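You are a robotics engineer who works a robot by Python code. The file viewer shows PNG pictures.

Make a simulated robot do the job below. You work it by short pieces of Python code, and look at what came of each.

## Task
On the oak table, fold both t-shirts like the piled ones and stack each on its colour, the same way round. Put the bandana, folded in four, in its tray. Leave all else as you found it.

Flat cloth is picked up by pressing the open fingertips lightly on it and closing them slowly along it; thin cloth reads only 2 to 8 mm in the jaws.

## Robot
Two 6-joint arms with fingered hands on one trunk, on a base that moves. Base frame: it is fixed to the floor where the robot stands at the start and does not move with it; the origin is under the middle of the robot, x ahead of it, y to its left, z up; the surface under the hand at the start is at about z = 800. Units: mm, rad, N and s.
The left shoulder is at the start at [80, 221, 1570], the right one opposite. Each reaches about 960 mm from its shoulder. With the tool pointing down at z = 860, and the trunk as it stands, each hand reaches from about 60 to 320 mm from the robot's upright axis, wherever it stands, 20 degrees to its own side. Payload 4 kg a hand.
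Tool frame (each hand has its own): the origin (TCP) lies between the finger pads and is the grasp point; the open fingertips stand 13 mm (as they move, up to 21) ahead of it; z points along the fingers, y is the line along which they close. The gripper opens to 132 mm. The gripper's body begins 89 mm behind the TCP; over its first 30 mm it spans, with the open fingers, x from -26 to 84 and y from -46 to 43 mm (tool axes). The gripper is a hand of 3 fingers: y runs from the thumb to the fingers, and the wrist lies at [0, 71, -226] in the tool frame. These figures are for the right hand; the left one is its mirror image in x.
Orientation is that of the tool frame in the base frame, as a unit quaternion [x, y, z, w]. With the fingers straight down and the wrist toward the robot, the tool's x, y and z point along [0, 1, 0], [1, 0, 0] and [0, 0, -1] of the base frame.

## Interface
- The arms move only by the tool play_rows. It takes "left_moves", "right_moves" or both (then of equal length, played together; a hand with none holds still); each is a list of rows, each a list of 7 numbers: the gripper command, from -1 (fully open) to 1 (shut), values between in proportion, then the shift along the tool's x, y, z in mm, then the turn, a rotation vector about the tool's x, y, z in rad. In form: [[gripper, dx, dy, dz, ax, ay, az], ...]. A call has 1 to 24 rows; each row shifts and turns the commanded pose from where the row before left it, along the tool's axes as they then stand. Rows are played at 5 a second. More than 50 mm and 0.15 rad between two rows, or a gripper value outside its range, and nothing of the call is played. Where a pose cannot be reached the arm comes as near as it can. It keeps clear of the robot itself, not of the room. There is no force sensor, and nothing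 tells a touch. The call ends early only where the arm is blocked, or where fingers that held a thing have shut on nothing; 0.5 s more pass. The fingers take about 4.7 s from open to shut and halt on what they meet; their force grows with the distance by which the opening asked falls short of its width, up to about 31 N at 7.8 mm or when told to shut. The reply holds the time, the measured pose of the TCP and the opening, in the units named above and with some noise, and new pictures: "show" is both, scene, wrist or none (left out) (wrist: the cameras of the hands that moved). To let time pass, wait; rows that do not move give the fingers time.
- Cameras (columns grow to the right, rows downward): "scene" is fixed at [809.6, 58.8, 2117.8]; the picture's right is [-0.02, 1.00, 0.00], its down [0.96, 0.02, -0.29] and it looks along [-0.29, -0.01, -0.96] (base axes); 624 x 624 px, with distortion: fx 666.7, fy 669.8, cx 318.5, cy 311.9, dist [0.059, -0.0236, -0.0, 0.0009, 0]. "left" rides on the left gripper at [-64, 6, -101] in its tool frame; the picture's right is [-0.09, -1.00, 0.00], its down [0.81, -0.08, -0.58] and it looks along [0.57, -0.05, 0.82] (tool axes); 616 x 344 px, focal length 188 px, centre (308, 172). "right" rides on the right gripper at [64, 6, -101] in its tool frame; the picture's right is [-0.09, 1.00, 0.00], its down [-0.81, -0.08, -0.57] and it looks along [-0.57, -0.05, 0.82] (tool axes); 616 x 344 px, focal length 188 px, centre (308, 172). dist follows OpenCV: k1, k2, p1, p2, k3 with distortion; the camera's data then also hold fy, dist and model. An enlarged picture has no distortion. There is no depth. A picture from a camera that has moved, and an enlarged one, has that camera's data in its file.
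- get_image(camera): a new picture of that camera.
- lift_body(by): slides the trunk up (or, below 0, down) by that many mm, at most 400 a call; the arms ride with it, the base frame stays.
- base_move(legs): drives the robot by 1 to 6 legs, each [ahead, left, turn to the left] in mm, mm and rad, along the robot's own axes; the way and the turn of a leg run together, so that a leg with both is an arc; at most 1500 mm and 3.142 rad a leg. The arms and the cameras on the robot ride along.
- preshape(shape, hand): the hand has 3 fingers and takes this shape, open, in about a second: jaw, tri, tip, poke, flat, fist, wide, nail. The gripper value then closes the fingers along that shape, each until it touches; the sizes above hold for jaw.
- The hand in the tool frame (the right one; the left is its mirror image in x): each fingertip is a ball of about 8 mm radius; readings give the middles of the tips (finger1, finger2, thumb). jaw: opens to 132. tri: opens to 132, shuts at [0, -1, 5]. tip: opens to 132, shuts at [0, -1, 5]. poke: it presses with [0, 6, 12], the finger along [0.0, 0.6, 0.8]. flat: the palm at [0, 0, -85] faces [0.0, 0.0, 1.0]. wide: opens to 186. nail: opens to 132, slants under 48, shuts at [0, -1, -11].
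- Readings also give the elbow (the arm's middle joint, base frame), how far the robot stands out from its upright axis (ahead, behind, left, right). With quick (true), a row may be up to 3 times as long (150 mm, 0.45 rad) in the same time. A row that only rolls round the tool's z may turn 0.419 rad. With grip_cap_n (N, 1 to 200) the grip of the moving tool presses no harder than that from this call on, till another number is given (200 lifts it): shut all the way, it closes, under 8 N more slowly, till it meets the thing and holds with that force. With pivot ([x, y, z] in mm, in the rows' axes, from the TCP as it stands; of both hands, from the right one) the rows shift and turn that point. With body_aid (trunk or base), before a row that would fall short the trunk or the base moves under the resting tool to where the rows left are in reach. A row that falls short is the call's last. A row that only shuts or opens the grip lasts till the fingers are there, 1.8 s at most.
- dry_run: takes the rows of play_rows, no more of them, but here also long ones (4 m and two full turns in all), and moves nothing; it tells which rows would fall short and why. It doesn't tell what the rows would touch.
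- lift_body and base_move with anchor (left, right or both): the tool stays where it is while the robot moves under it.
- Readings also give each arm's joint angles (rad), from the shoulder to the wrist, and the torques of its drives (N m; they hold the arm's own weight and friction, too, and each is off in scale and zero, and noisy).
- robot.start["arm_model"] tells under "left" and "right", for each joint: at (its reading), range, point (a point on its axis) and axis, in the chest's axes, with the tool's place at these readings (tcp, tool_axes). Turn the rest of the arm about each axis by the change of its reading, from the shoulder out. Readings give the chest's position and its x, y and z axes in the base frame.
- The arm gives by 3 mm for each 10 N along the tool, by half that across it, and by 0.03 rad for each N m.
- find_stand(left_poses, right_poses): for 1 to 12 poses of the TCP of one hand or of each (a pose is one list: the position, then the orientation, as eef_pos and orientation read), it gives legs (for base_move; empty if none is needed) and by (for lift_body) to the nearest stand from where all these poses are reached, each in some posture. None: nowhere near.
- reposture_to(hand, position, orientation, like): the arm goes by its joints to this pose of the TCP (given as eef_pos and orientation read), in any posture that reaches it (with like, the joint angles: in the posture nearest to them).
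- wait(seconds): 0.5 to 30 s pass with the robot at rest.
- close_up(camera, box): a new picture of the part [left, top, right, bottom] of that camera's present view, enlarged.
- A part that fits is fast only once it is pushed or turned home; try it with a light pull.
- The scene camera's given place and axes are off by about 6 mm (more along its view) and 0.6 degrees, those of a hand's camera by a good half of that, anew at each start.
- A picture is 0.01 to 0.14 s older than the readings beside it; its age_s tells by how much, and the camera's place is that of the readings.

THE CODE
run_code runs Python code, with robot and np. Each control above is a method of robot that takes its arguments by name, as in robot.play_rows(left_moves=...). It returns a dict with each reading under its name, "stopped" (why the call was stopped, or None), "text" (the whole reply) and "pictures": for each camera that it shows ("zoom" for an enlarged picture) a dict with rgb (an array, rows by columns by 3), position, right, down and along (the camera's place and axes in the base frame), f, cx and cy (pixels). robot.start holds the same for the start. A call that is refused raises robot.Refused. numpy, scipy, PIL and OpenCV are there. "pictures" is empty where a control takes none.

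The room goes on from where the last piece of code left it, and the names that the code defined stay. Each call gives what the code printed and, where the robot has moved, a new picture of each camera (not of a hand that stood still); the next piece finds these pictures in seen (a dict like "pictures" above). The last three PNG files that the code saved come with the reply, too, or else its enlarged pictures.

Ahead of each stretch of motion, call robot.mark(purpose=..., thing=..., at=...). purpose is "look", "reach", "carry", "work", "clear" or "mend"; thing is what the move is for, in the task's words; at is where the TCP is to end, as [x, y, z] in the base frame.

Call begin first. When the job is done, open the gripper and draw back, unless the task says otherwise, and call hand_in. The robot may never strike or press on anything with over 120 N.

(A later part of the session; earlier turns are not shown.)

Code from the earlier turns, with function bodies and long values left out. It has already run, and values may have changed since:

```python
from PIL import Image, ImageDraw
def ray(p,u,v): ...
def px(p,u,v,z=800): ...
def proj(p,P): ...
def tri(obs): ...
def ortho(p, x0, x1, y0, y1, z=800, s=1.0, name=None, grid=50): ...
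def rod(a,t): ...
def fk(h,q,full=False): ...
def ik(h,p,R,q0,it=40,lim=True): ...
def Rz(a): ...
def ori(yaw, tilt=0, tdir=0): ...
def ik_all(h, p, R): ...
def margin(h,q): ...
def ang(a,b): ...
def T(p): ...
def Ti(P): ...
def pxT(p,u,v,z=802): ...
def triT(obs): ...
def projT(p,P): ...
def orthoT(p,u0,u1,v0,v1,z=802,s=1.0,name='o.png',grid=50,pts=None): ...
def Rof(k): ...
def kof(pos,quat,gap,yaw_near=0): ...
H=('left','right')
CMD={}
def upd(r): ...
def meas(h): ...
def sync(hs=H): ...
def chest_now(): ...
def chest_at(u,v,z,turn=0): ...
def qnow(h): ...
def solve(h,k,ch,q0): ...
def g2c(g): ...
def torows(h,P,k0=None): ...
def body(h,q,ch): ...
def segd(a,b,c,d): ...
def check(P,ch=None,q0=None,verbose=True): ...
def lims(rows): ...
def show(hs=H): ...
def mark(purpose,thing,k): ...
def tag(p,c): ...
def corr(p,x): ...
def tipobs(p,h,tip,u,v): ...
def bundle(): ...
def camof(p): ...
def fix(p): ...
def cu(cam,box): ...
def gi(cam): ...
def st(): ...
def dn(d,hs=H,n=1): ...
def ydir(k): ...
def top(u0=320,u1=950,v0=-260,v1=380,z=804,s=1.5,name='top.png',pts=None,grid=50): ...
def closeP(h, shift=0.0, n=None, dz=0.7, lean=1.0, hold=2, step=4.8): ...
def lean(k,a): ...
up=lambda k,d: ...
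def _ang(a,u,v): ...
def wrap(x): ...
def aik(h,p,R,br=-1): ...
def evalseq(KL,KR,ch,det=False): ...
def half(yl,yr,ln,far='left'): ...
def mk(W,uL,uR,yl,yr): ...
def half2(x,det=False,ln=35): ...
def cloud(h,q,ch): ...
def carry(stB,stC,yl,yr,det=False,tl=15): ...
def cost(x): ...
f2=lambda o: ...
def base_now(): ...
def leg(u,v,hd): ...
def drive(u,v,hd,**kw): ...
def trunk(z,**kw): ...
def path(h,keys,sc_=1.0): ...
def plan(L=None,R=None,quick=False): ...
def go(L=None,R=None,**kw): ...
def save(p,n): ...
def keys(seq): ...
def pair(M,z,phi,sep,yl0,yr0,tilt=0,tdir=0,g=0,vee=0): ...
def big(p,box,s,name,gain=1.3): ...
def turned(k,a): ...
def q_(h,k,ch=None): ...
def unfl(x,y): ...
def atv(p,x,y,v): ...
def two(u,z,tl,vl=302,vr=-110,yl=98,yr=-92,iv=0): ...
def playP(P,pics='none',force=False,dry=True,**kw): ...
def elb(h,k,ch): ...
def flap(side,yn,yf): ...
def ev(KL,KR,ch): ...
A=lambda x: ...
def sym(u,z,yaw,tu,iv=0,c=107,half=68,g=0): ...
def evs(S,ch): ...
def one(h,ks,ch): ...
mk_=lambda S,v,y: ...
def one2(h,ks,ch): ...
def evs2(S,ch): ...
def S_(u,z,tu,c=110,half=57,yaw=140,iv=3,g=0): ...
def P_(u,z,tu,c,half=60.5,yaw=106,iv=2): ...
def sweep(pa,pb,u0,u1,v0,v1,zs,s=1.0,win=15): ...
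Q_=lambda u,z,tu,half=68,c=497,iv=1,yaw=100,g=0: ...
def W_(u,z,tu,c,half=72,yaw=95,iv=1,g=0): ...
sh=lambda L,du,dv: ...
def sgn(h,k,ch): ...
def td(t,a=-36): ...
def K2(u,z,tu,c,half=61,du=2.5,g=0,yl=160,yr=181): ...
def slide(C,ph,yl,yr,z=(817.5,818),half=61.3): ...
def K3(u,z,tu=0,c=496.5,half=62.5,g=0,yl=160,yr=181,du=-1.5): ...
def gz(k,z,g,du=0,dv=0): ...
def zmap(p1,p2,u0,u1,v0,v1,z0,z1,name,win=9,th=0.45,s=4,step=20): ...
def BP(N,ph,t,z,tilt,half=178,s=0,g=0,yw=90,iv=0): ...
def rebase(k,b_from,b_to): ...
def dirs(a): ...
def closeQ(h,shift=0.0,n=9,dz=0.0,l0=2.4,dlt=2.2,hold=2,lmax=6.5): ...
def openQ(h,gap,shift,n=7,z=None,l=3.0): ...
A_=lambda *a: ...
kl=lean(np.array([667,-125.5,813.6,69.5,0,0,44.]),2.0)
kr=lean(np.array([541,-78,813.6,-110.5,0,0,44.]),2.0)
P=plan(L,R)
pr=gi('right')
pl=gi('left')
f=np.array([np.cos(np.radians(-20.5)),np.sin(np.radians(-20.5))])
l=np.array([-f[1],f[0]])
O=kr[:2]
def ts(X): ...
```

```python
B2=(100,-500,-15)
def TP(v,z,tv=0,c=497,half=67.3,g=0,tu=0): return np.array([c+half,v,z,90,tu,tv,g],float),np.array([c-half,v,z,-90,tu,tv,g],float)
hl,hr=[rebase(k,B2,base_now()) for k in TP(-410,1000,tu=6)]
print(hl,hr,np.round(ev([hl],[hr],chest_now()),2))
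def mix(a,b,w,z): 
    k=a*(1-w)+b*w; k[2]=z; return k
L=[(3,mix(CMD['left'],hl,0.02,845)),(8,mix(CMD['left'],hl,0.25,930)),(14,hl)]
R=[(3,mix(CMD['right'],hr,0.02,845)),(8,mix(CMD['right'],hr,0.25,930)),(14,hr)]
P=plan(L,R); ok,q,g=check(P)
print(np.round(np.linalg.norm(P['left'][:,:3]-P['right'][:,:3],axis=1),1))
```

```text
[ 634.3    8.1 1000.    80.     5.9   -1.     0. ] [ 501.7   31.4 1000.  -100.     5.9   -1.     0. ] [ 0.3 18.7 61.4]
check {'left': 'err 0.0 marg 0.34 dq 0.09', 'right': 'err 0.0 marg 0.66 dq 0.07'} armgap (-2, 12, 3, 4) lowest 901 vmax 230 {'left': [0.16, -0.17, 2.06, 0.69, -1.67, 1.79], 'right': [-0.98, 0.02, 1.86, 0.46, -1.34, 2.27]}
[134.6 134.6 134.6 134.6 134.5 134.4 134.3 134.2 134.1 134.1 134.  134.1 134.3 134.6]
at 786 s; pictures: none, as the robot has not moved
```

```python
hl,hr=[rebase(k,B2,base_now()) for k in TP(-420,1000,tu=0)]
L=[(3,mix(CMD['left'],hl,0.02,845)),(8,mix(CMD['left'],hl,0.25,930)),(14,hl)]
R=[(3,mix(CMD['right'],hr,0.02,845)),(8,mix(CMD['right'],hr,0.25,930)),(14,hr)]
P=plan(L,R); ok,q,g=check(P)
if ok and g>=0:
    mark('carry','bandana',TP(-700,830)[1]); playP(P); st()
    a=save(cu('scene',[140,260,340,460]),'a.png')
```

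```text
check {'left': 'err 0.0 marg 0.27 dq 0.08', 'right': 'err 0.0 marg 0.58 dq 0.06'} armgap (0, 9, 3, 4) lowest 901 vmax 223 {'left': [0.13, -0.1, 2.0, 0.7, -1.74, 1.88], 'right': [-0.92, 0.05, 1.82, 0.54, -1.43, 2.28]}
check {'left': 'err 0.0 marg 0.27 dq 0.08', 'right': 'err 0.0 marg 0.58 dq 0.06'} armgap (0, 9, 3, 4) lowest 901 vmax 223 {'left': [0.13, -0.1, 2.0, 0.7, -1.74, 1.88], 'right': [-0.92, 0.05, 1.82, 0.54, -1.43, 2.28]}
left meas [632.4  -2.2 999.3  80.   -0.1   0.   10.9] cmd [ 632.5   -1.7 1000.    80.     0.    -0.     0. ]
right meas [ 500.2   21.5  999.5 -100.1   -0.1    0.    12.6] cmd [ 500.    21.6 1000.  -100.     0.     0.     0. ]
  left dz -0.7 z 999.3 gap 10.9 [[-12.1, 8.0, 3.5], [12.3, 7.9, 3.3], [-0.5, -5.8, -0.5]] [0.44, 6.33, -0.47, 7.25, 0.43, 0.54, -0.02]
  right dz -0.5 z 999.5 gap 12.6 [[11.9, 7.4, 2.1], [-12.1, 9.5, 2.5], [-0.1, -6.1, -0.2]] [-3.47, 9.66, -1.75, 9.08, 0.84, -0.56, 0.18]
at 789 s; pictures: scene, right, left, a.png
```

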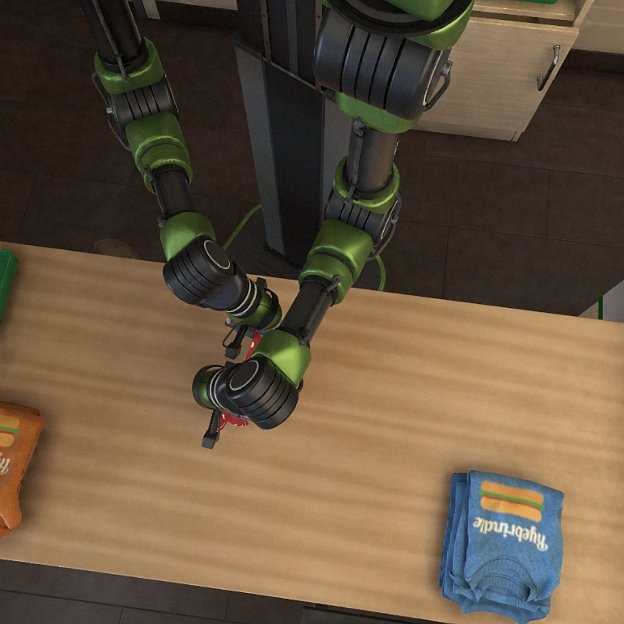

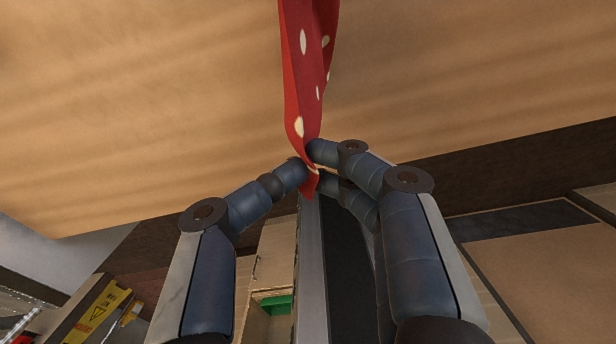

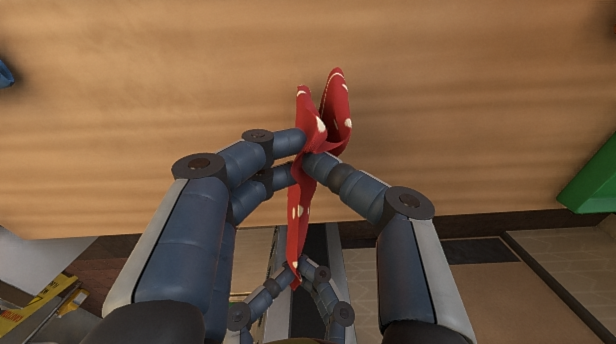

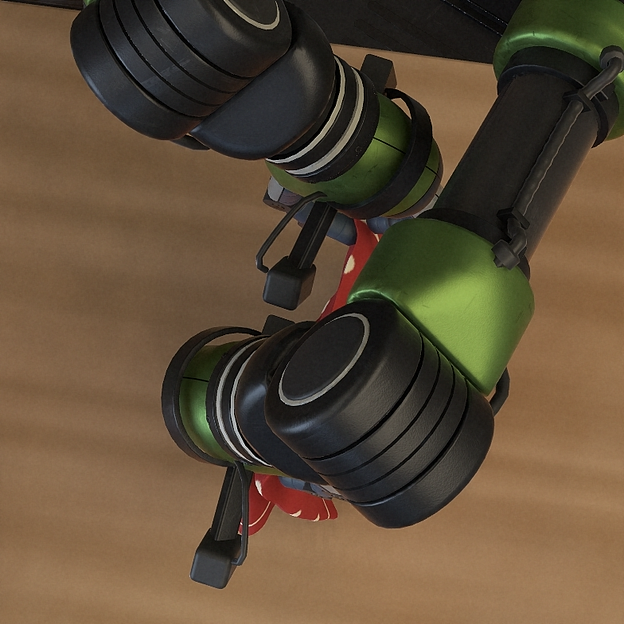

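```python
mark('carry','bandana',TP(-700,830)[1])
drive(88,-490,-16); CMD['left'][6]=CMD['right'][6]=0; st()
pl=save(gi('left'),'l.png'); pr=save(gi('right'),'r.png')
```

```text
base [  91.7 -486.2  -15.6] None
left meas [ 557.9 -410.2  999.6   89.5   -0.1   -0.    10.9] cmd [ 557.9 -410.2  999.6   89.5   -0.1   -0.     0. ]
right meas [ 423.4 -408.7 1000.   -90.6   -0.1    0.1   12.6] cmd [ 423.4 -408.7 1000.   -90.6   -0.1    0.1    0. ]
  left dz 0.0 z 999.6 gap 10.9 [[-12.1, 8.0, 3.5], [12.3, 7.9, 3.3], [-0.5, -5.8, -0.5]] [0.07, 6.38, -0.37, 7.37, 0.31, 0.53, -0.17]
  right dz 0.0 z 1000.0 gap 12.6 [[11.9, 7.4, 2.1], [-12.1, 9.5, 2.5], [-0.1, -6.1, -0.2]] [-5.04, 8.52, -2.37, 8.84, 0.72, -0.5, 0.35]
at 794 s; pictures: scene, right, left, l.png, r.png
```

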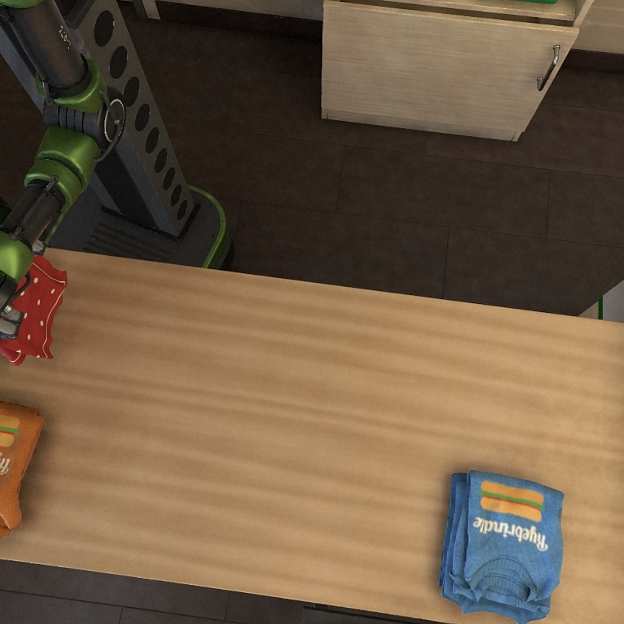

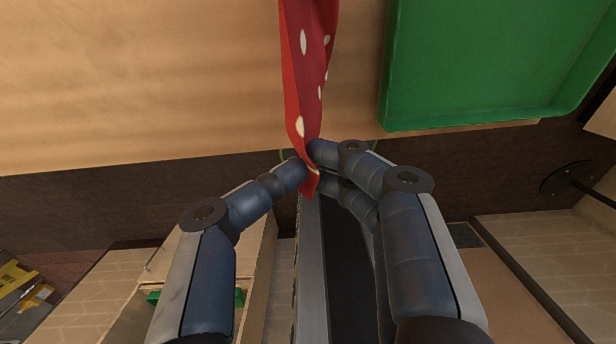

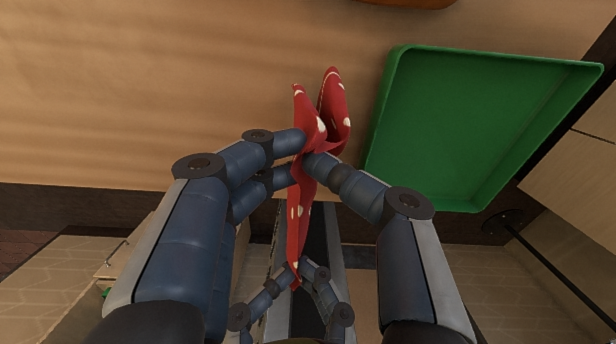

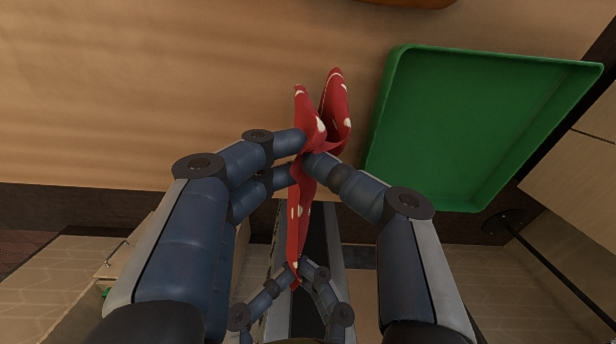

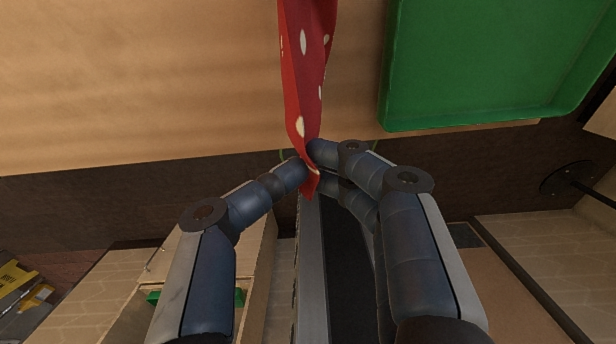

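```python
Image.fromarray(robot.start['pictures']['scene']['rgb']).save('s0.png')
print(triT([(pl,480,210),(pr,571,116)]),triT([(pl,360,186),(pr,386,131)]))
for x,y in ((394,46),(604,66),(480,211),(358,186)): print([np.round(pxT(pl,x,y,z)[:2]) for z in (835,845)])
PS=save(cu('scene',[0,245,130,375]),'a.png')
orthoT(pl,340,660,-800,-380,840,2,'o.png',50)
```

```text
(array([ 360.3, -785.6,  829.2]), [1.4, 2.4]) (array([ 304.6, -573.7,  703.1]), [0.0, 0.0])
[array([ 621., -506.]), array([ 621., -502.])]
[array([ 622., -772.]), array([ 622., -758.])]
[array([ 365., -776.]), array([ 374., -762.])]
[array([ 409., -514.]), array([ 417., -510.])]
at 796 s; pictures: s0.png, a.png, o.png
```

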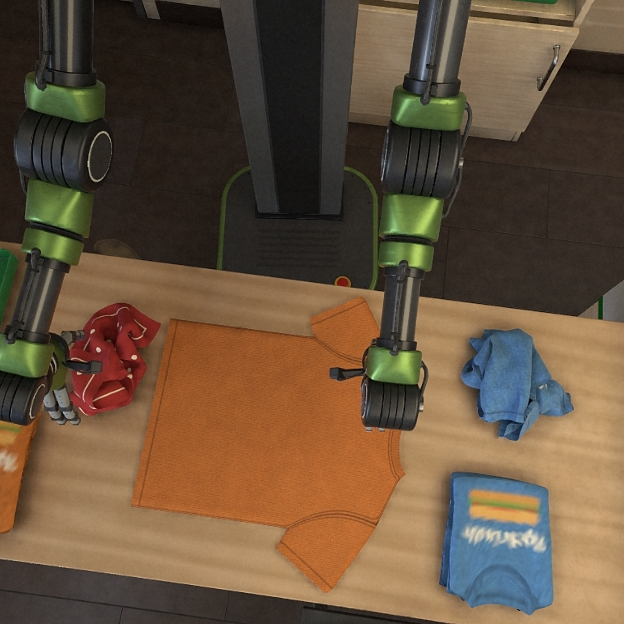

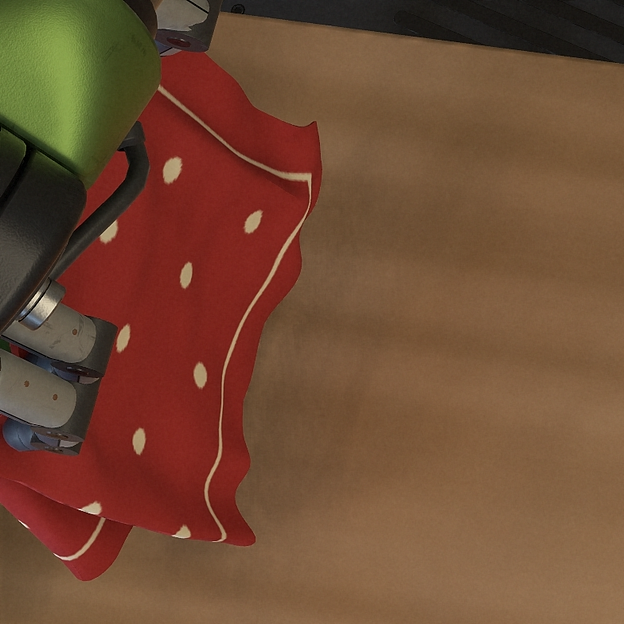

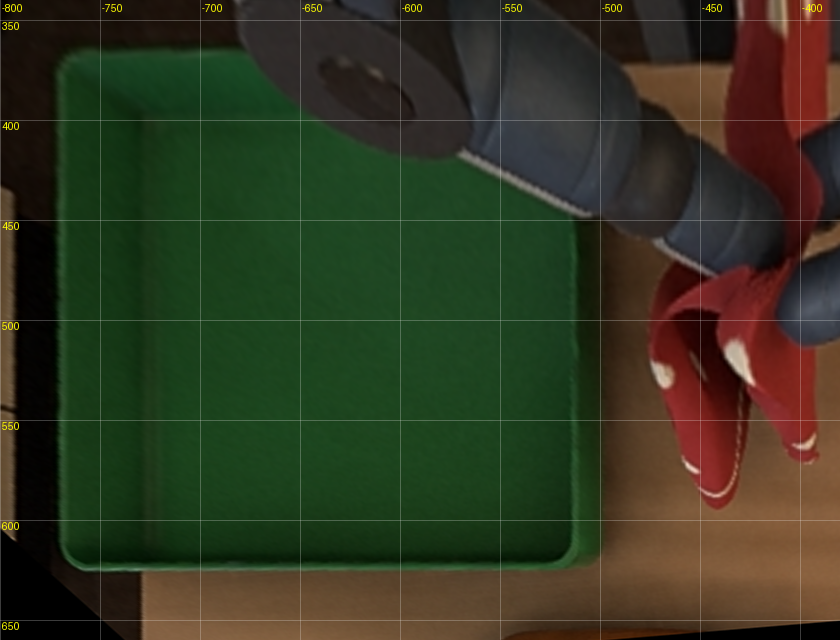

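```python
print(triT([(PS,254,542),(pl,300,84)]),triT([(PS,88,580),(pl,336,68)]))
print(triT([(pl,604,66),(pr,616,-1)]) if 0 else '')
seq=[(4,TP(-470,986,0,c=494)),(8,TP(-540,968,0,c=494)),(12,TP(-605,935,4,c=494)),(16,TP(-655,895,8,c=494))]
P=plan(*keys(seq)); ok,q,g=check(P)
for v,z,tv in ((-690,850,12),(-700,830,12),(-700,830,25),(-720,825,10)): print(np.round(ev(*[[k] for k in TP(v,z,tv,c=494)],chest_now()),2))
```

```text
(array([ 563.7, -397.7,  797.5]), [0.3, 0.1]) (array([ 594.1, -441.8,  838.4]), [3.1, 1.1])

check {'left': 'err 0.0 marg 0.31 dq 0.07', 'right': 'err 0.0 marg 0.36 dq 0.07'} armgap (2, 15, 3, 4) lowest 973 vmax -238 {'left': [-0.5, 0.24, 1.31, 0.43, -1.17, 2.25], 'right': [-0.15, -0.15, 1.7, 0.83, -1.64, 1.48]}
[ 0.3 42.5 79. ]
[ 0.3 42.5 85.2]
[-5.1e-01  1.0e+09 -1.0e+03]
[ 0.2 42.5 88.6]
at 796 s; pictures: none, as the robot has not moved
```

```python
c_=491
seq=[(4,TP(-470,992,0,c=c_)),(8,TP(-535,982,0,c=c_)),(12,TP(-595,944,3,c=c_)),(16,TP(-645,902,6,c=c_)),(20,TP(-690,872,8,c=c_)),(23,TP(-708,858,9,c=c_))]
P=plan(*keys(seq)); ok,q,g=check(P)
if ok and g>=-1:
    mark('carry','bandana',TP(-706,836)[1]); playP(P); st()
    pl=save(gi('left'),'l.png'); pr=save(gi('right'),'r.png')
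```

```text
check {'left': 'err 0.0 marg 0.30 dq 0.07', 'right': 'err 0.1 marg 0.31 dq 0.07'} armgap (2, 22, 3, 4) lowest 935 vmax -238 {'left': [-0.58, 0.39, 0.98, 0.42, -0.98, 2.26], 'right': [0.02, -0.11, 1.55, 0.82, -1.7, 1.28]}
check {'left': 'err 0.0 marg 0.30 dq 0.07', 'right': 'err 0.1 marg 0.31 dq 0.07'} armgap (2, 22, 3, 4) lowest 935 vmax -238 {'left': [-0.58, 0.39, 0.98, 0.42, -0.98, 2.26], 'right': [0.02, -0.11, 1.55, 0.82, -1.7, 1.28]}
left meas [ 558.3 -708.   857.7   90.     0.1    9.    10.9] cmd [ 558.3 -708.   858.    90.     0.     9.     0. ]
right meas [ 424.  -708.1  857.8  -90.    -0.1    9.    12.6] cmd [ 423.7 -708.   858.   -90.     0.     9.     0. ]
  left dz -0.3 z 857.7 gap 10.9 [[-12.1, 8.0, 3.5], [12.3, 7.9, 3.3], [-0.5, -5.8, -0.5]] [0.4, 16.06, -0.32, 7.14, -0.12, 0.67, -0.17]
  right dz -0.2 z 857.8 gap 12.6 [[11.9, 7.4, 2.1], [-12.1, 9.5, 2.5], [-0.1, -6.1, -0.2]] [-2.57, 4.22, -2.2, 7.6, 0.54, -1.02, 0.16]
at 801 s; pictures: scene, right, left, l.png, r.png
```

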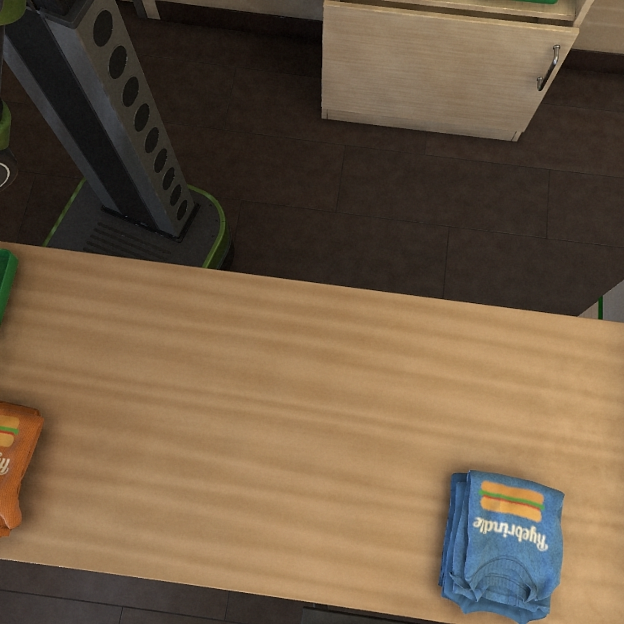

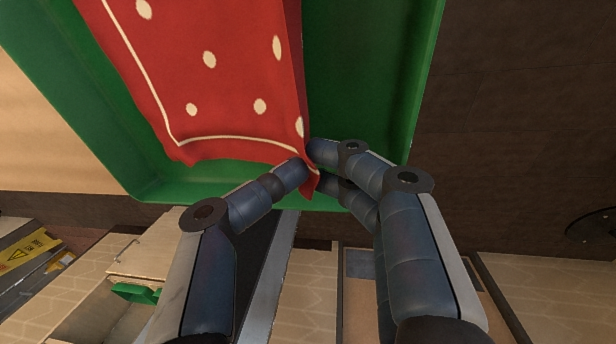

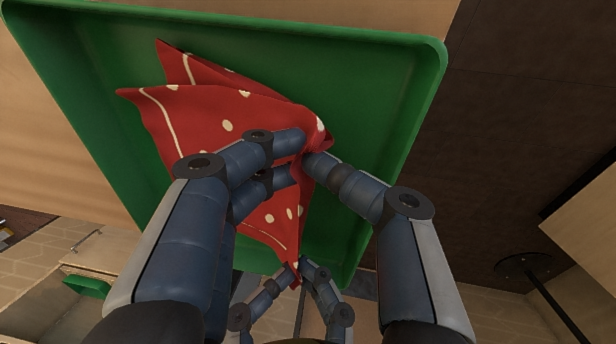

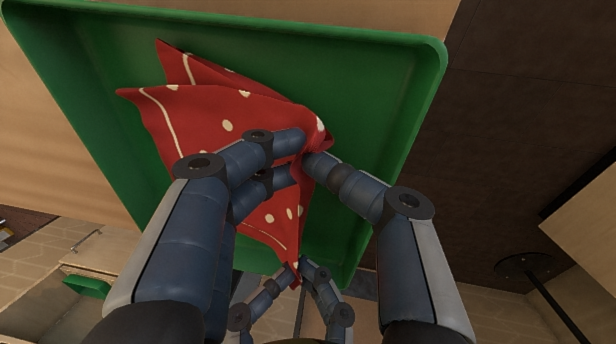

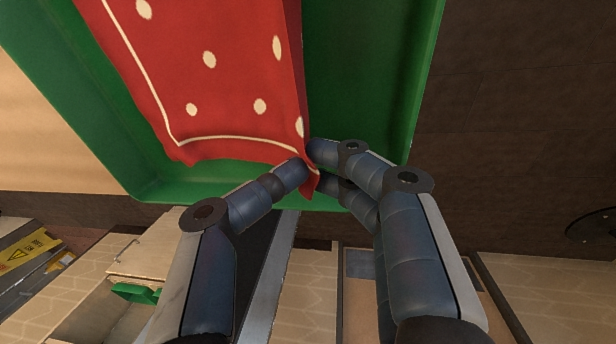

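```python
orthoT(pl,360,650,-790,-490,808,3,'o.png',20); orthoT(pr,360,650,-790,-490,808,3,'o2.png',20)
for n,(p,x,y) in {'top far corner':(pl,117,92),'low far corner':(pl,157,40),'top near corner':(pr,190,166)}.items(): print(n,np.round(pxT(p,x,y,808)))
print('rim',[np.round(pxT(pl,x,y,z)[:2]) for x,y in ((446,45),(345,288)) for z in (835,840,845)],[np.round(pxT(pr,x,y,z)[:2]) for x,y in ((444,2),(408,160)) for z in (835,840,845)])
```

```text
top far corner [ 566. -528.  808.]
low far corner [ 609. -584.  808.]
top near corner [ 390. -568.  808.]
rim [array([ 623., -769.]), array([ 623., -767.]), array([ 623., -765.]), array([ 361., -772.]), array([ 372., -770.]), array([ 382., -768.])] [array([ 498., -774.]), array([ 498., -772.]), array([ 498., -771.]), array([ 415., -776.]), array([ 419., -774.]), array([ 422., -772.])]
at 801 s; pictures: o.png, o2.png
```

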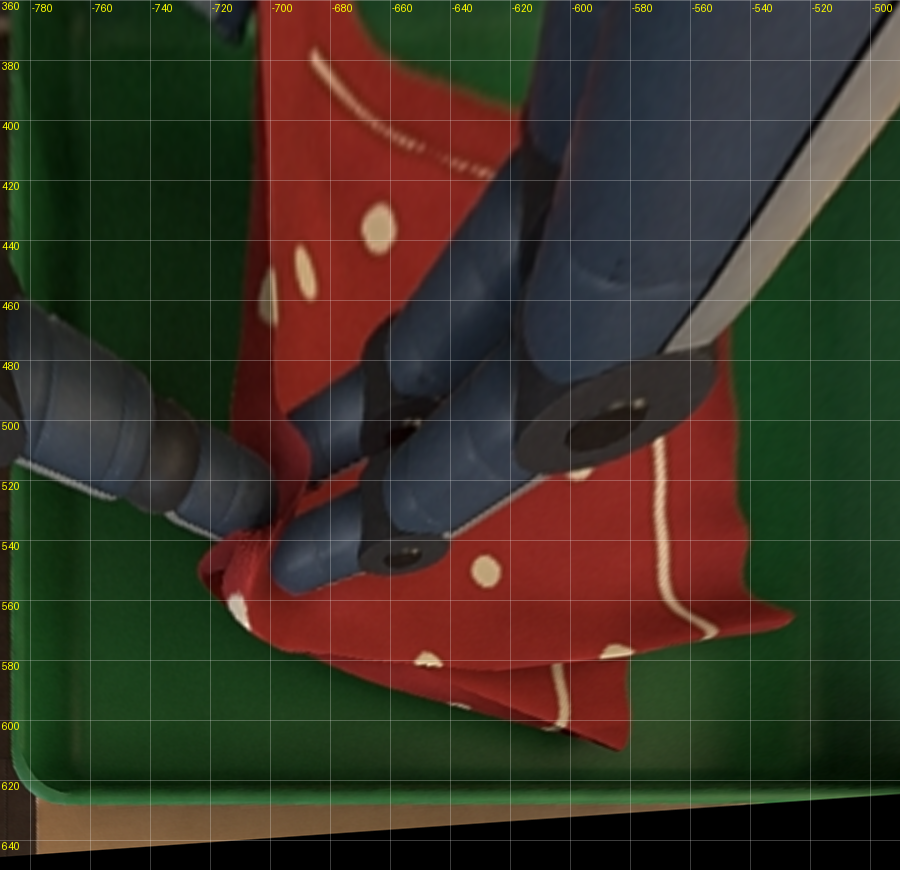

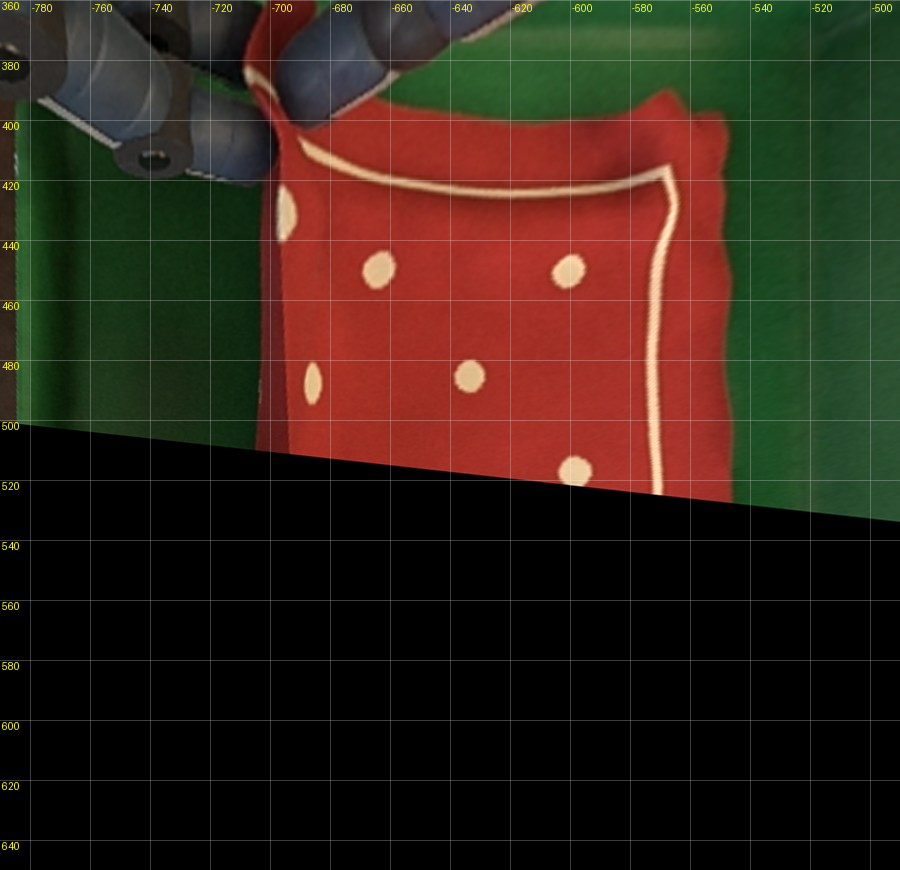

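```python
seq=[(5,TP(-719,841,2,c=c_))]
P=plan(*keys(seq)); ok,q,g=check(P)
if ok and g>=-1:
    playP(P); st()
    pl=save(gi('left'),'l.png'); pr=gi('right')
    orthoT(pl,360,650,-790,-490,808,3,'o.png',20); orthoT(pr,360,650,-790,-490,808,3,'o2.png',20)
```

```text
check {'left': 'err 0.0 marg 0.77 dq 0.03', 'right': 'err 0.0 marg 0.33 dq 0.02'} armgap (2, 4, 3, 4) lowest 920 vmax -239 {'left': [-0.56, 0.37, 0.94, 0.58, -0.87, 2.12], 'right': [-0.03, -0.12, 1.54, 0.71, -1.62, 1.29]}
check {'left': 'err 0.0 marg 0.77 dq 0.03', 'right': 'err 0.0 marg 0.33 dq 0.02'} armgap (2, 4, 3, 4) lowest 920 vmax -239 {'left': [-0.56, 0.37, 0.94, 0.58, -0.87, 2.12], 'right': [-0.03, -0.12, 1.54, 0.71, -1.62, 1.29]}
left meas [ 558.4 -719.2  840.9   89.9    0.2    2.3   10.9] cmd [ 558.3 -719.   841.    90.     0.     2.     0. ]
right meas [ 424.4 -719.2  840.7  -90.1    0.2    2.2   12.6] cmd [ 423.7 -719.   841.   -90.     0.     2.     0. ]
  left dz -0.1 z 840.9 gap 10.9 [[-12.1, 8.0, 3.5], [12.3, 7.9, 3.3], [-0.5, -5.8, -0.5]] [1.02, 15.61, -0.34, 6.79, 0.02, 0.68, -0.17]
  right dz -0.3 z 840.7 gap 12.6 [[11.9, 7.4, 2.1], [-12.1, 9.5, 2.5], [-0.1, -6.1, -0.2]] [-3.79, 3.78, -2.33, 8.25, 0.38, -1.04, 0.18]
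at 803 s; pictures: scene, right, left, l.png, o.png, o2.png
```

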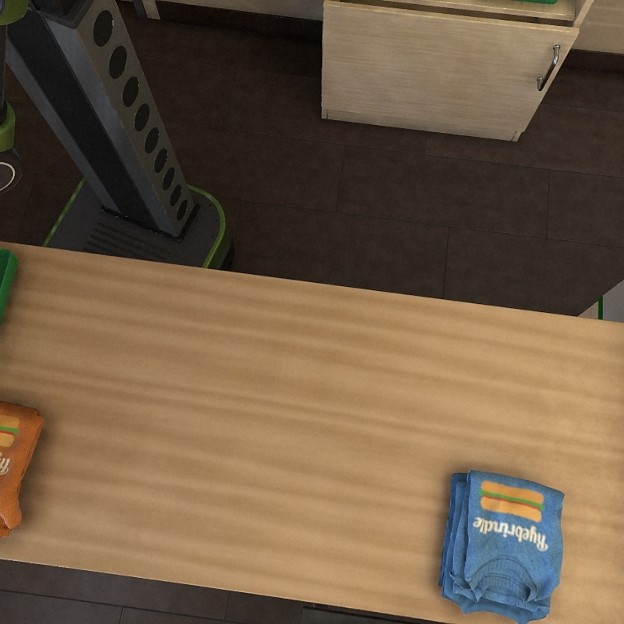

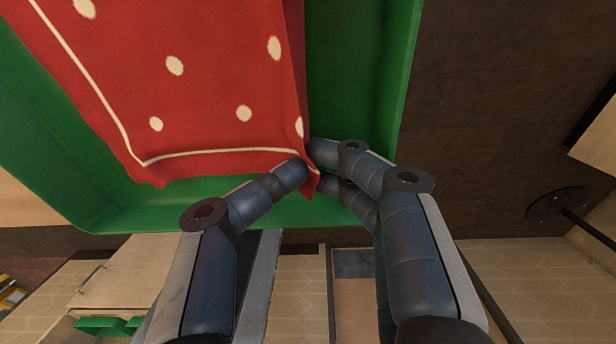

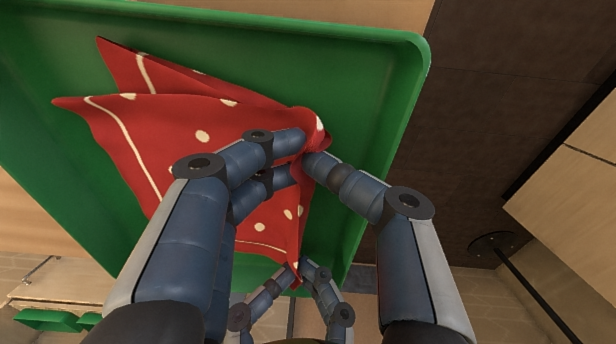

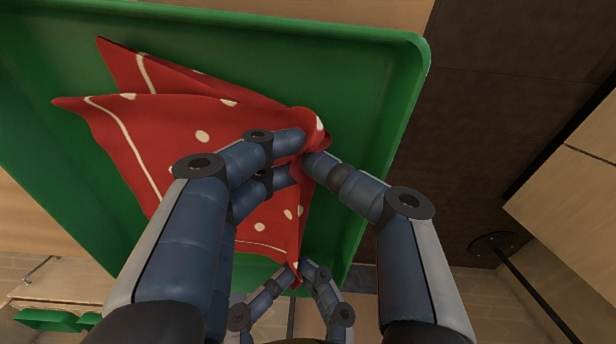

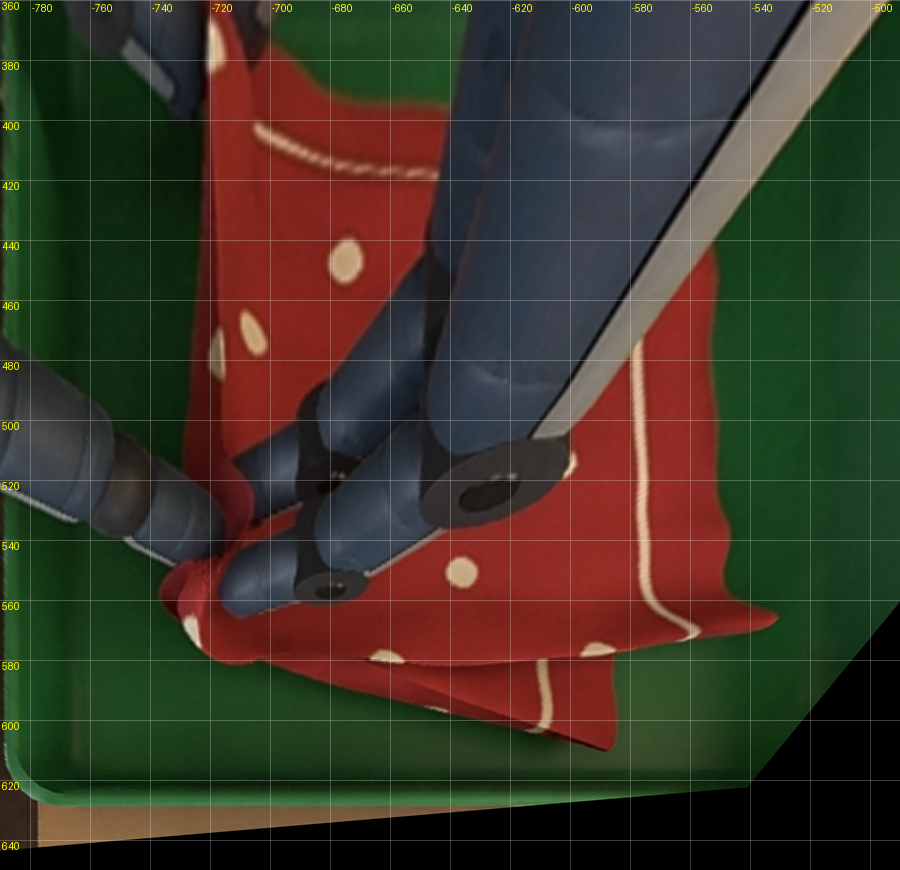

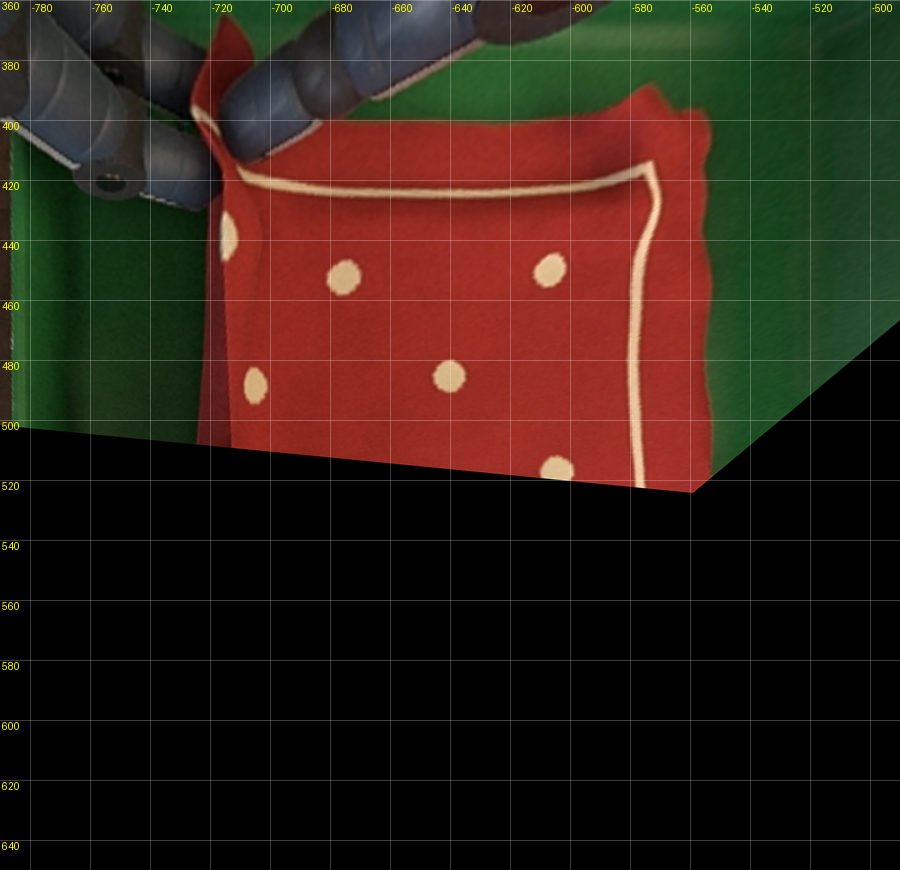

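```python
def tab(ch,rows):
    return [(round(float(one('left',[a],ch)),2),round(float(one('right',[b],ch)),2),round(float(ev([a],[b],ch)[1]))) for a,b in [TP(v,z,tv,c=c_) for v,z,tv in rows]]
for th in (-45,-60,-70):
    rows=[(-720,1000,th/2),(-815,1000,th),(-740,985,th),(-660,935,th),(-575,875,th)]
    print(th,tab(chest_now(),rows))
    for b in ((92,-486,-15.6,1585),(92,-486,-15.6,1450),(92,-400,-30,1500),(150,-420,-30,1480),(100,-350,-35,1480)): print('   ',b,tab(chest_at(b[0],b[1],b[3],b[2]),rows))
```

```text
-45 [(0.65, 0.12, 43), (0.56, 0.16, 43), (0.62, 0.18, 43), (0.57, 0.31, 43), (0.48, 0.43, 20)]
    (92, -486, -15.6, 1585) [(0.64, 0.28, 43), (0.43, 0.32, 43), (0.51, 0.34, 43), (0.45, 0.44, 43), (0.28, 0.45, 16)]
    (92, -486, -15.6, 1450) [(0.68, -0.11, 43), (0.7, -0.08, 43), (0.59, -0.06, 43), (0.5, 0.08, 43), (0.46, 0.25, 34)]
    (92, -400, -30, 1500) [(0.69, -0.03, 43), (0.54, 0.1, 43), (0.6, 0.12, 43), (0.49, 0.25, 43), (0.43, 0.42, 43)]
    (150, -420, -30, 1480) [(0.52, -0.09, 43), (0.48, 0.03, 43), (0.45, 0.05, 43), (0.36, 0.18, 43), (0.25, 0.34, 43)]
    (100, -350, -35, 1480) [(0.62, -0.11, 43), (0.47, 0.06, 43), (0.57, 0.08, 43), (0.49, 0.21, 43), (0.39, 0.37, 43)]
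-60 [(0.62, 0.13, 43), (0.45, 0.21, 43), (0.52, 0.18, 43), (0.45, 0.27, 20), (0.26, 0.44, -17)]
    (92, -486, -15.6, 1585) [(0.62, 0.29, 43), (0.27, 0.36, 43), (0.35, 0.33, 38), (0.24, 0.42, 8), (-1.0, 0.26, 1000000000)]
    (92, -486, -15.6, 1450) [(0.64, -0.11, 43), (0.65, -0.02, 43), (0.57, -0.05, 43), (0.51, 0.04, 41), (0.51, 0.19, -2)]
    (92, -400, -30, 1500) [(0.63, 0.01, 43), (0.53, 0.22, 43), (0.6, 0.19, 43), (0.52, 0.27, 43), (0.46, 0.4, 7)]
    (150, -420, -30, 1480) [(0.48, -0.05, 43), (0.51, 0.14, 43), (0.44, 0.1, 43), (0.35, 0.17, 43), (0.27, 0.29, 9)]
    (100, -350, -35, 1480) [(0.68, -0.06, 43), (0.53, 0.22, 43), (0.61, 0.19, 43), (0.5, 0.26, 43), (0.45, 0.37, 26)]
-70 [(0.6, 0.14, 43), (0.33, 0.23, 40), (0.4, 0.17, 24), (0.3, 0.24, -8), (-1.0, 0.29, 1000000000)]
    (92, -486, -15.6, 1585) [(0.61, 0.3, 43), (-0.01, 0.36, 19), (0.16, 0.31, 8), (-1.0, 0.4, 1000000000), (-1.0, -1.0, 1000000000)]
    (92, -486, -15.6, 1450) [(0.61, -0.11, 43), (0.57, 0.02, 43), (0.59, -0.04, 43), (0.55, 0.02, 15), (0.39, 0.16, -31)]
    (92, -400, -30, 1500) [(0.6, 0.03, 43), (0.43, 0.28, 43), (0.52, 0.23, 43), (0.46, 0.27, 20), (0.31, 0.4, -20)]
    (150, -420, -30, 1480) [(0.46, -0.03, 43), (0.55, 0.2, 43), (0.45, 0.12, 43), (0.37, 0.15, 30), (0.35, 0.26, -17)]
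    (100, -350, -35, 1480) [(0.64, -0.03, 43), (0.46, 0.31, 43), (0.55, 0.25, 43), (0.52, 0.28, 38), (0.4, 0.37, -2)]
at 803 s; pictures: none, as the robot has not moved
```

```python
seq=[(4,TP(-718,900,-10,c=c_)),(8,TP(-735,975,-25,c=c_)),(12,TP(-780,1008,-41,c=c_)),(16,TP(-808,1000,-50,c=c_)),(18,TP(-810,985,-50,c=c_))]
P=plan(*keys(seq)); ok,q,g=check(P)
if ok and g>=-1:
    mark('mend','bandana',seq[-1][1][1]); playP(P); st()
    pl=save(gi('left'),'l.png'); pr=save(gi('right'),'r.png')
```

```text
check {'left': 'err 0.1 marg 0.89 dq 0.10', 'right': 'err 0.1 marg 0.12 dq 0.08'} armgap (2, 17, 3, 4) lowest 933 vmax -239 {'left': [-0.46, 0.21, 1.19, 1.72, -0.85, 1.34], 'right': [-0.39, -0.17, 1.93, -0.18, -1.78, 1.65]}
check {'left': 'err 0.1 marg 0.89 dq 0.10', 'right': 'err 0.1 marg 0.12 dq 0.08'} armgap (2, 17, 3, 4) lowest 933 vmax -239 {'left': [-0.46, 0.21, 1.19, 1.72, -0.85, 1.34], 'right': [-0.39, -0.17, 1.93, -0.18, -1.78, 1.65]}
left meas [ 558.1 -810.2  985.5   90.1    0.2  -50.1   10.9] cmd [ 558.3 -810.   985.    90.     0.   -50.     0. ]
right meas [ 424.2 -810.5  985.7  -90.     0.1  -50.1   11.6] cmd [ 423.7 -810.   985.   -90.     0.   -50.     0. ]
  left dz 0.5 z 985.5 gap 10.9 [[-12.1, 8.0, 3.5], [12.3, 7.9, 3.3], [-0.5, -5.8, -0.5]] [0.95, 13.0, -0.22, 7.52, 0.65, 0.26, -0.2]
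  right dz 0.7 z 985.7 gap 11.6 [[11.9, 7.4, 2.1], [-12.1, 9.5, 2.5], [-0.5, -6.3, -1.3]] [-2.35, 2.3, -2.2, 9.03, -0.14, -1.08, 0.23]
at 807 s; pictures: scene, right, left, l.png, r.png
```

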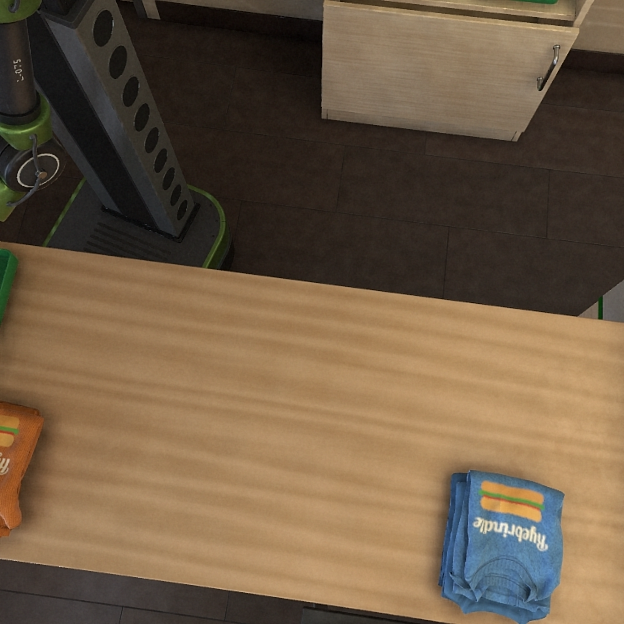

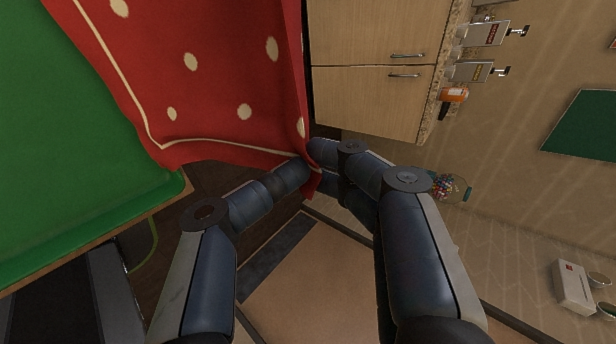

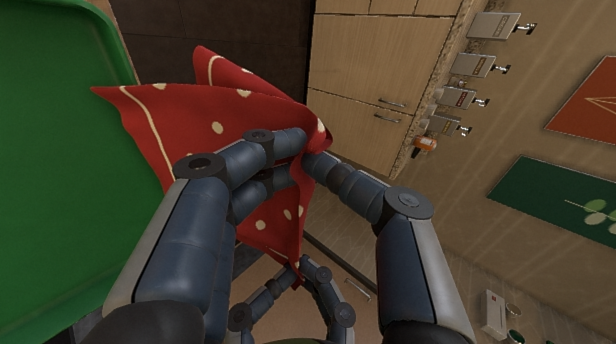

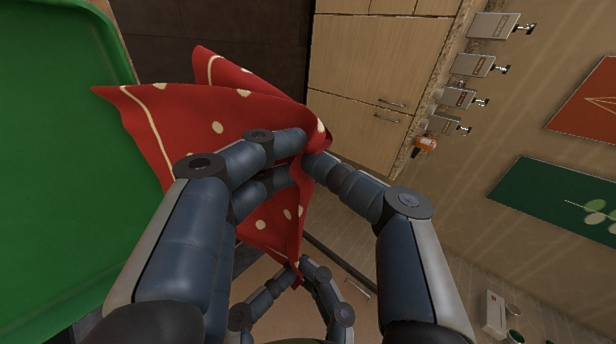

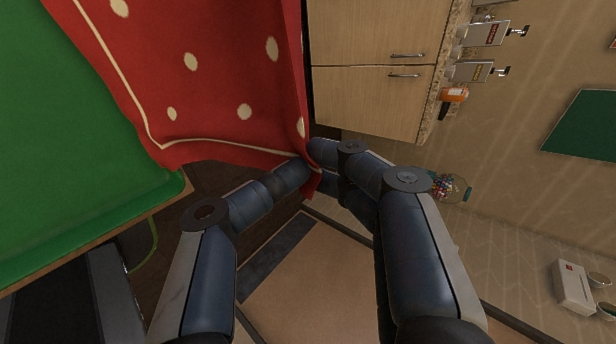

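```python
for z in (830,845,860): print(np.round(pxT(pl,90,88,z)),np.round(pxT(pl,197,46,z)),np.round(pxT(pr,165,170,z)))
seq=[(3,TP(-835,1000,-52,c=c_)),(6,TP(-858,985,-52,c=c_))]
P=plan(*keys(seq)); ok,q,g=check(P)
if ok and g>=-1:
    playP(P); st()
    pl=gi('left'); pr=gi('right')
```

```text
[ 575. -743.  830.] [ 605. -827.  830.] [ 394. -762.  830.]
[ 578. -742.  845.] [ 606. -820.  845.] [ 400. -760.  845.]
[ 581. -741.  860.] [ 607. -813.  860.] [ 407. -759.  860.]
check {'left': 'err 0.0 marg 0.97 dq 0.07', 'right': 'err 0.0 marg 0.20 dq 0.03'} armgap (2, 5, 3, 4) lowest 1006 vmax -238 {'left': [-0.53, 0.32, 1.01, 1.86, -0.81, 1.2], 'right': [-0.26, -0.17, 1.93, -0.21, -1.75, 1.52]}
check {'left': 'err 0.0 marg 0.97 dq 0.07', 'right': 'err 0.0 marg 0.20 dq 0.03'} armgap (2, 5, 3, 4) lowest 1006 vmax -238 {'left': [-0.53, 0.32, 1.01, 1.86, -0.81, 1.2], 'right': [-0.26, -0.17, 1.93, -0.21, -1.75, 1.52]}
left meas [ 557.4 -857.9  984.9   90.1    0.4  -51.7   10.5] cmd [ 558.3 -858.   985.    90.     0.   -52.     0. ]
right meas [ 424.  -858.7  985.1  -90.2    0.2  -52.1   11.6] cmd [ 423.7 -858.   985.   -90.     0.   -52.     0. ]
  left dz -0.1 z 984.9 gap 10.5 [[-12.1, 8.0, 3.5], [12.3, 7.9, 3.3], [-0.5, -5.8, -0.5]] [1.02, 15.25, -0.47, 7.23, 0.61, 0.11, -0.18]
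  right dz 0.1 z 985.1 gap 11.6 [[11.9, 7.4, 2.1], [-12.1, 9.5, 2.5], [-0.5, -6.3, -1.3]] [-3.09, 3.05, -1.9, 8.69, -0.15, -1.02, 0.27]
at 810 s; pictures: scene, right, left
```

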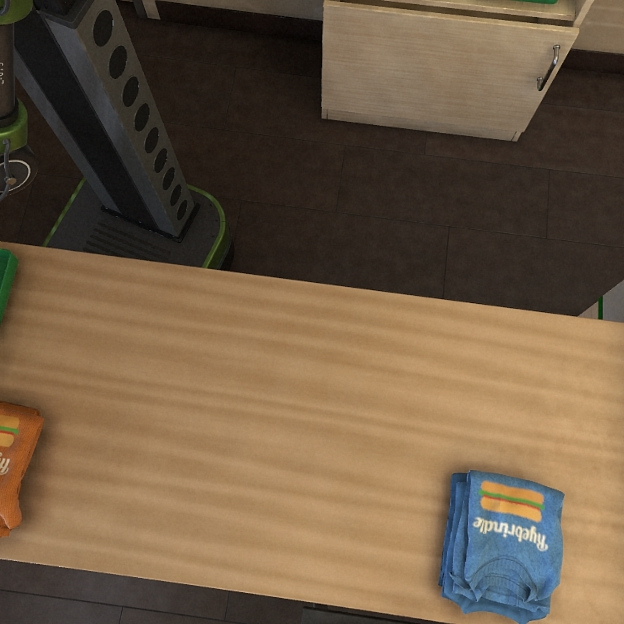

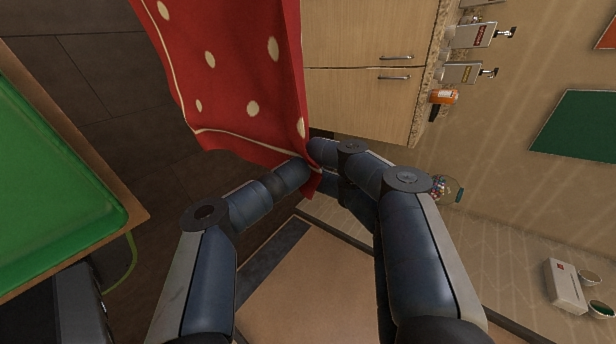

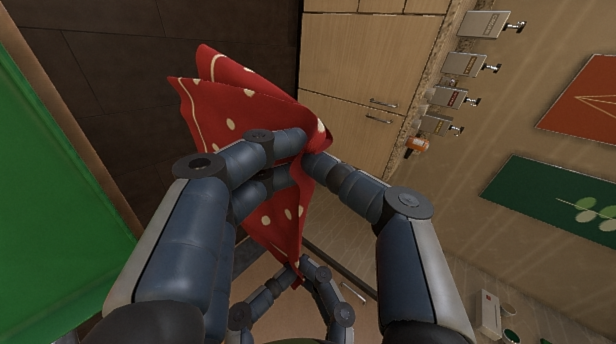

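```python
for n,(p,x,y,h) in {'left half far':(pl,167,78,'left'),'right half far':(pl,200,45,'left'),'left half near':(pr,203,150,'right')}.items():
    print(n,[(np.round(pxT(p,x,y,z)).tolist(),round(float(np.linalg.norm(pxT(p,x,y,z)-CMD[h][:3])))) for z in (810,825,840)])
seq=[(4,TP(-800,984,-52,c=c_)),(9,TP(-730,972,-52,c=c_)),(14,TP(-665,940,-52,c=c_)),(19,TP(-610,903,-51,c=c_)),(23,TP(-575,882,-50,c=c_))]
P=plan(*keys(seq)); ok,q,g=check(P)
if ok and g>=-1:
    mark('carry','bandana',seq[-1][1][1]); playP(P); st()
    pl=gi('left'); pr=gi('right')
    orthoT(pl,360,650,-790,-490,808,3,'o.png',20); orthoT(pr,360,650,-790,-490,808,3,'o2.png',20)
```

```text
left half far [([576.0, -853.0, 810.0], 176), ([578.0, -848.0, 825.0], 162), ([581.0, -843.0, 840.0], 148)]
right half far [([605.0, -892.0, 810.0], 184), ([606.0, -885.0, 825.0], 169), ([606.0, -877.0, 840.0], 154)]
left half near [([390.0, -863.0, 810.0], 178), ([396.0, -859.0, 825.0], 162), ([402.0, -854.0, 840.0], 147)]
check {'left': 'err 0.0 marg 0.60 dq 0.05', 'right': 'err 0.0 marg 0.21 dq 0.05'} armgap (2, 22, 3, 4) lowest 911 vmax -239 {'left': [0.08, 0.02, 1.09, 1.65, -1.4, 1.11], 'right': [-0.98, 0.12, 1.32, -0.13, -1.56, 2.29]}
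check {'left': 'err 0.0 marg 0.60 dq 0.05', 'right': 'err 0.0 marg 0.21 dq 0.05'} armgap (2, 22, 3, 4) lowest 911 vmax -239 {'left': [0.08, 0.02, 1.09, 1.65, -1.4, 1.11], 'right': [-0.98, 0.12, 1.32, -0.13, -1.56, 2.29]}
left meas [ 557.9 -574.1  882.2   90.4    0.2  -50.3   10.5] cmd [ 558.3 -575.   882.    90.     0.   -50.     0. ]
right meas [ 423.8 -574.6  882.   -90.1    0.   -50.3   11.6] cmd [ 423.7 -575.   882.   -90.     0.   -50.     0. ]
  left dz 0.2 z 882.2 gap 10.5 [[-12.1, 8.0, 3.5], [12.3, 7.9, 3.3], [-0.5, -5.8, -0.5]] [1.09, 9.66, -0.3, 6.18, 1.04, -0.03, -0.24]
  right dz 0.0 z 882.0 gap 11.6 [[11.9, 7.4, 2.1], [-12.1, 9.5, 2.5], [-0.5, -6.3, -1.3]] [-3.39, 10.28, -2.37, 7.84, 0.31, -1.21, 0.38]
at 816 s; pictures: scene, right, left, o.png, o2.png
```

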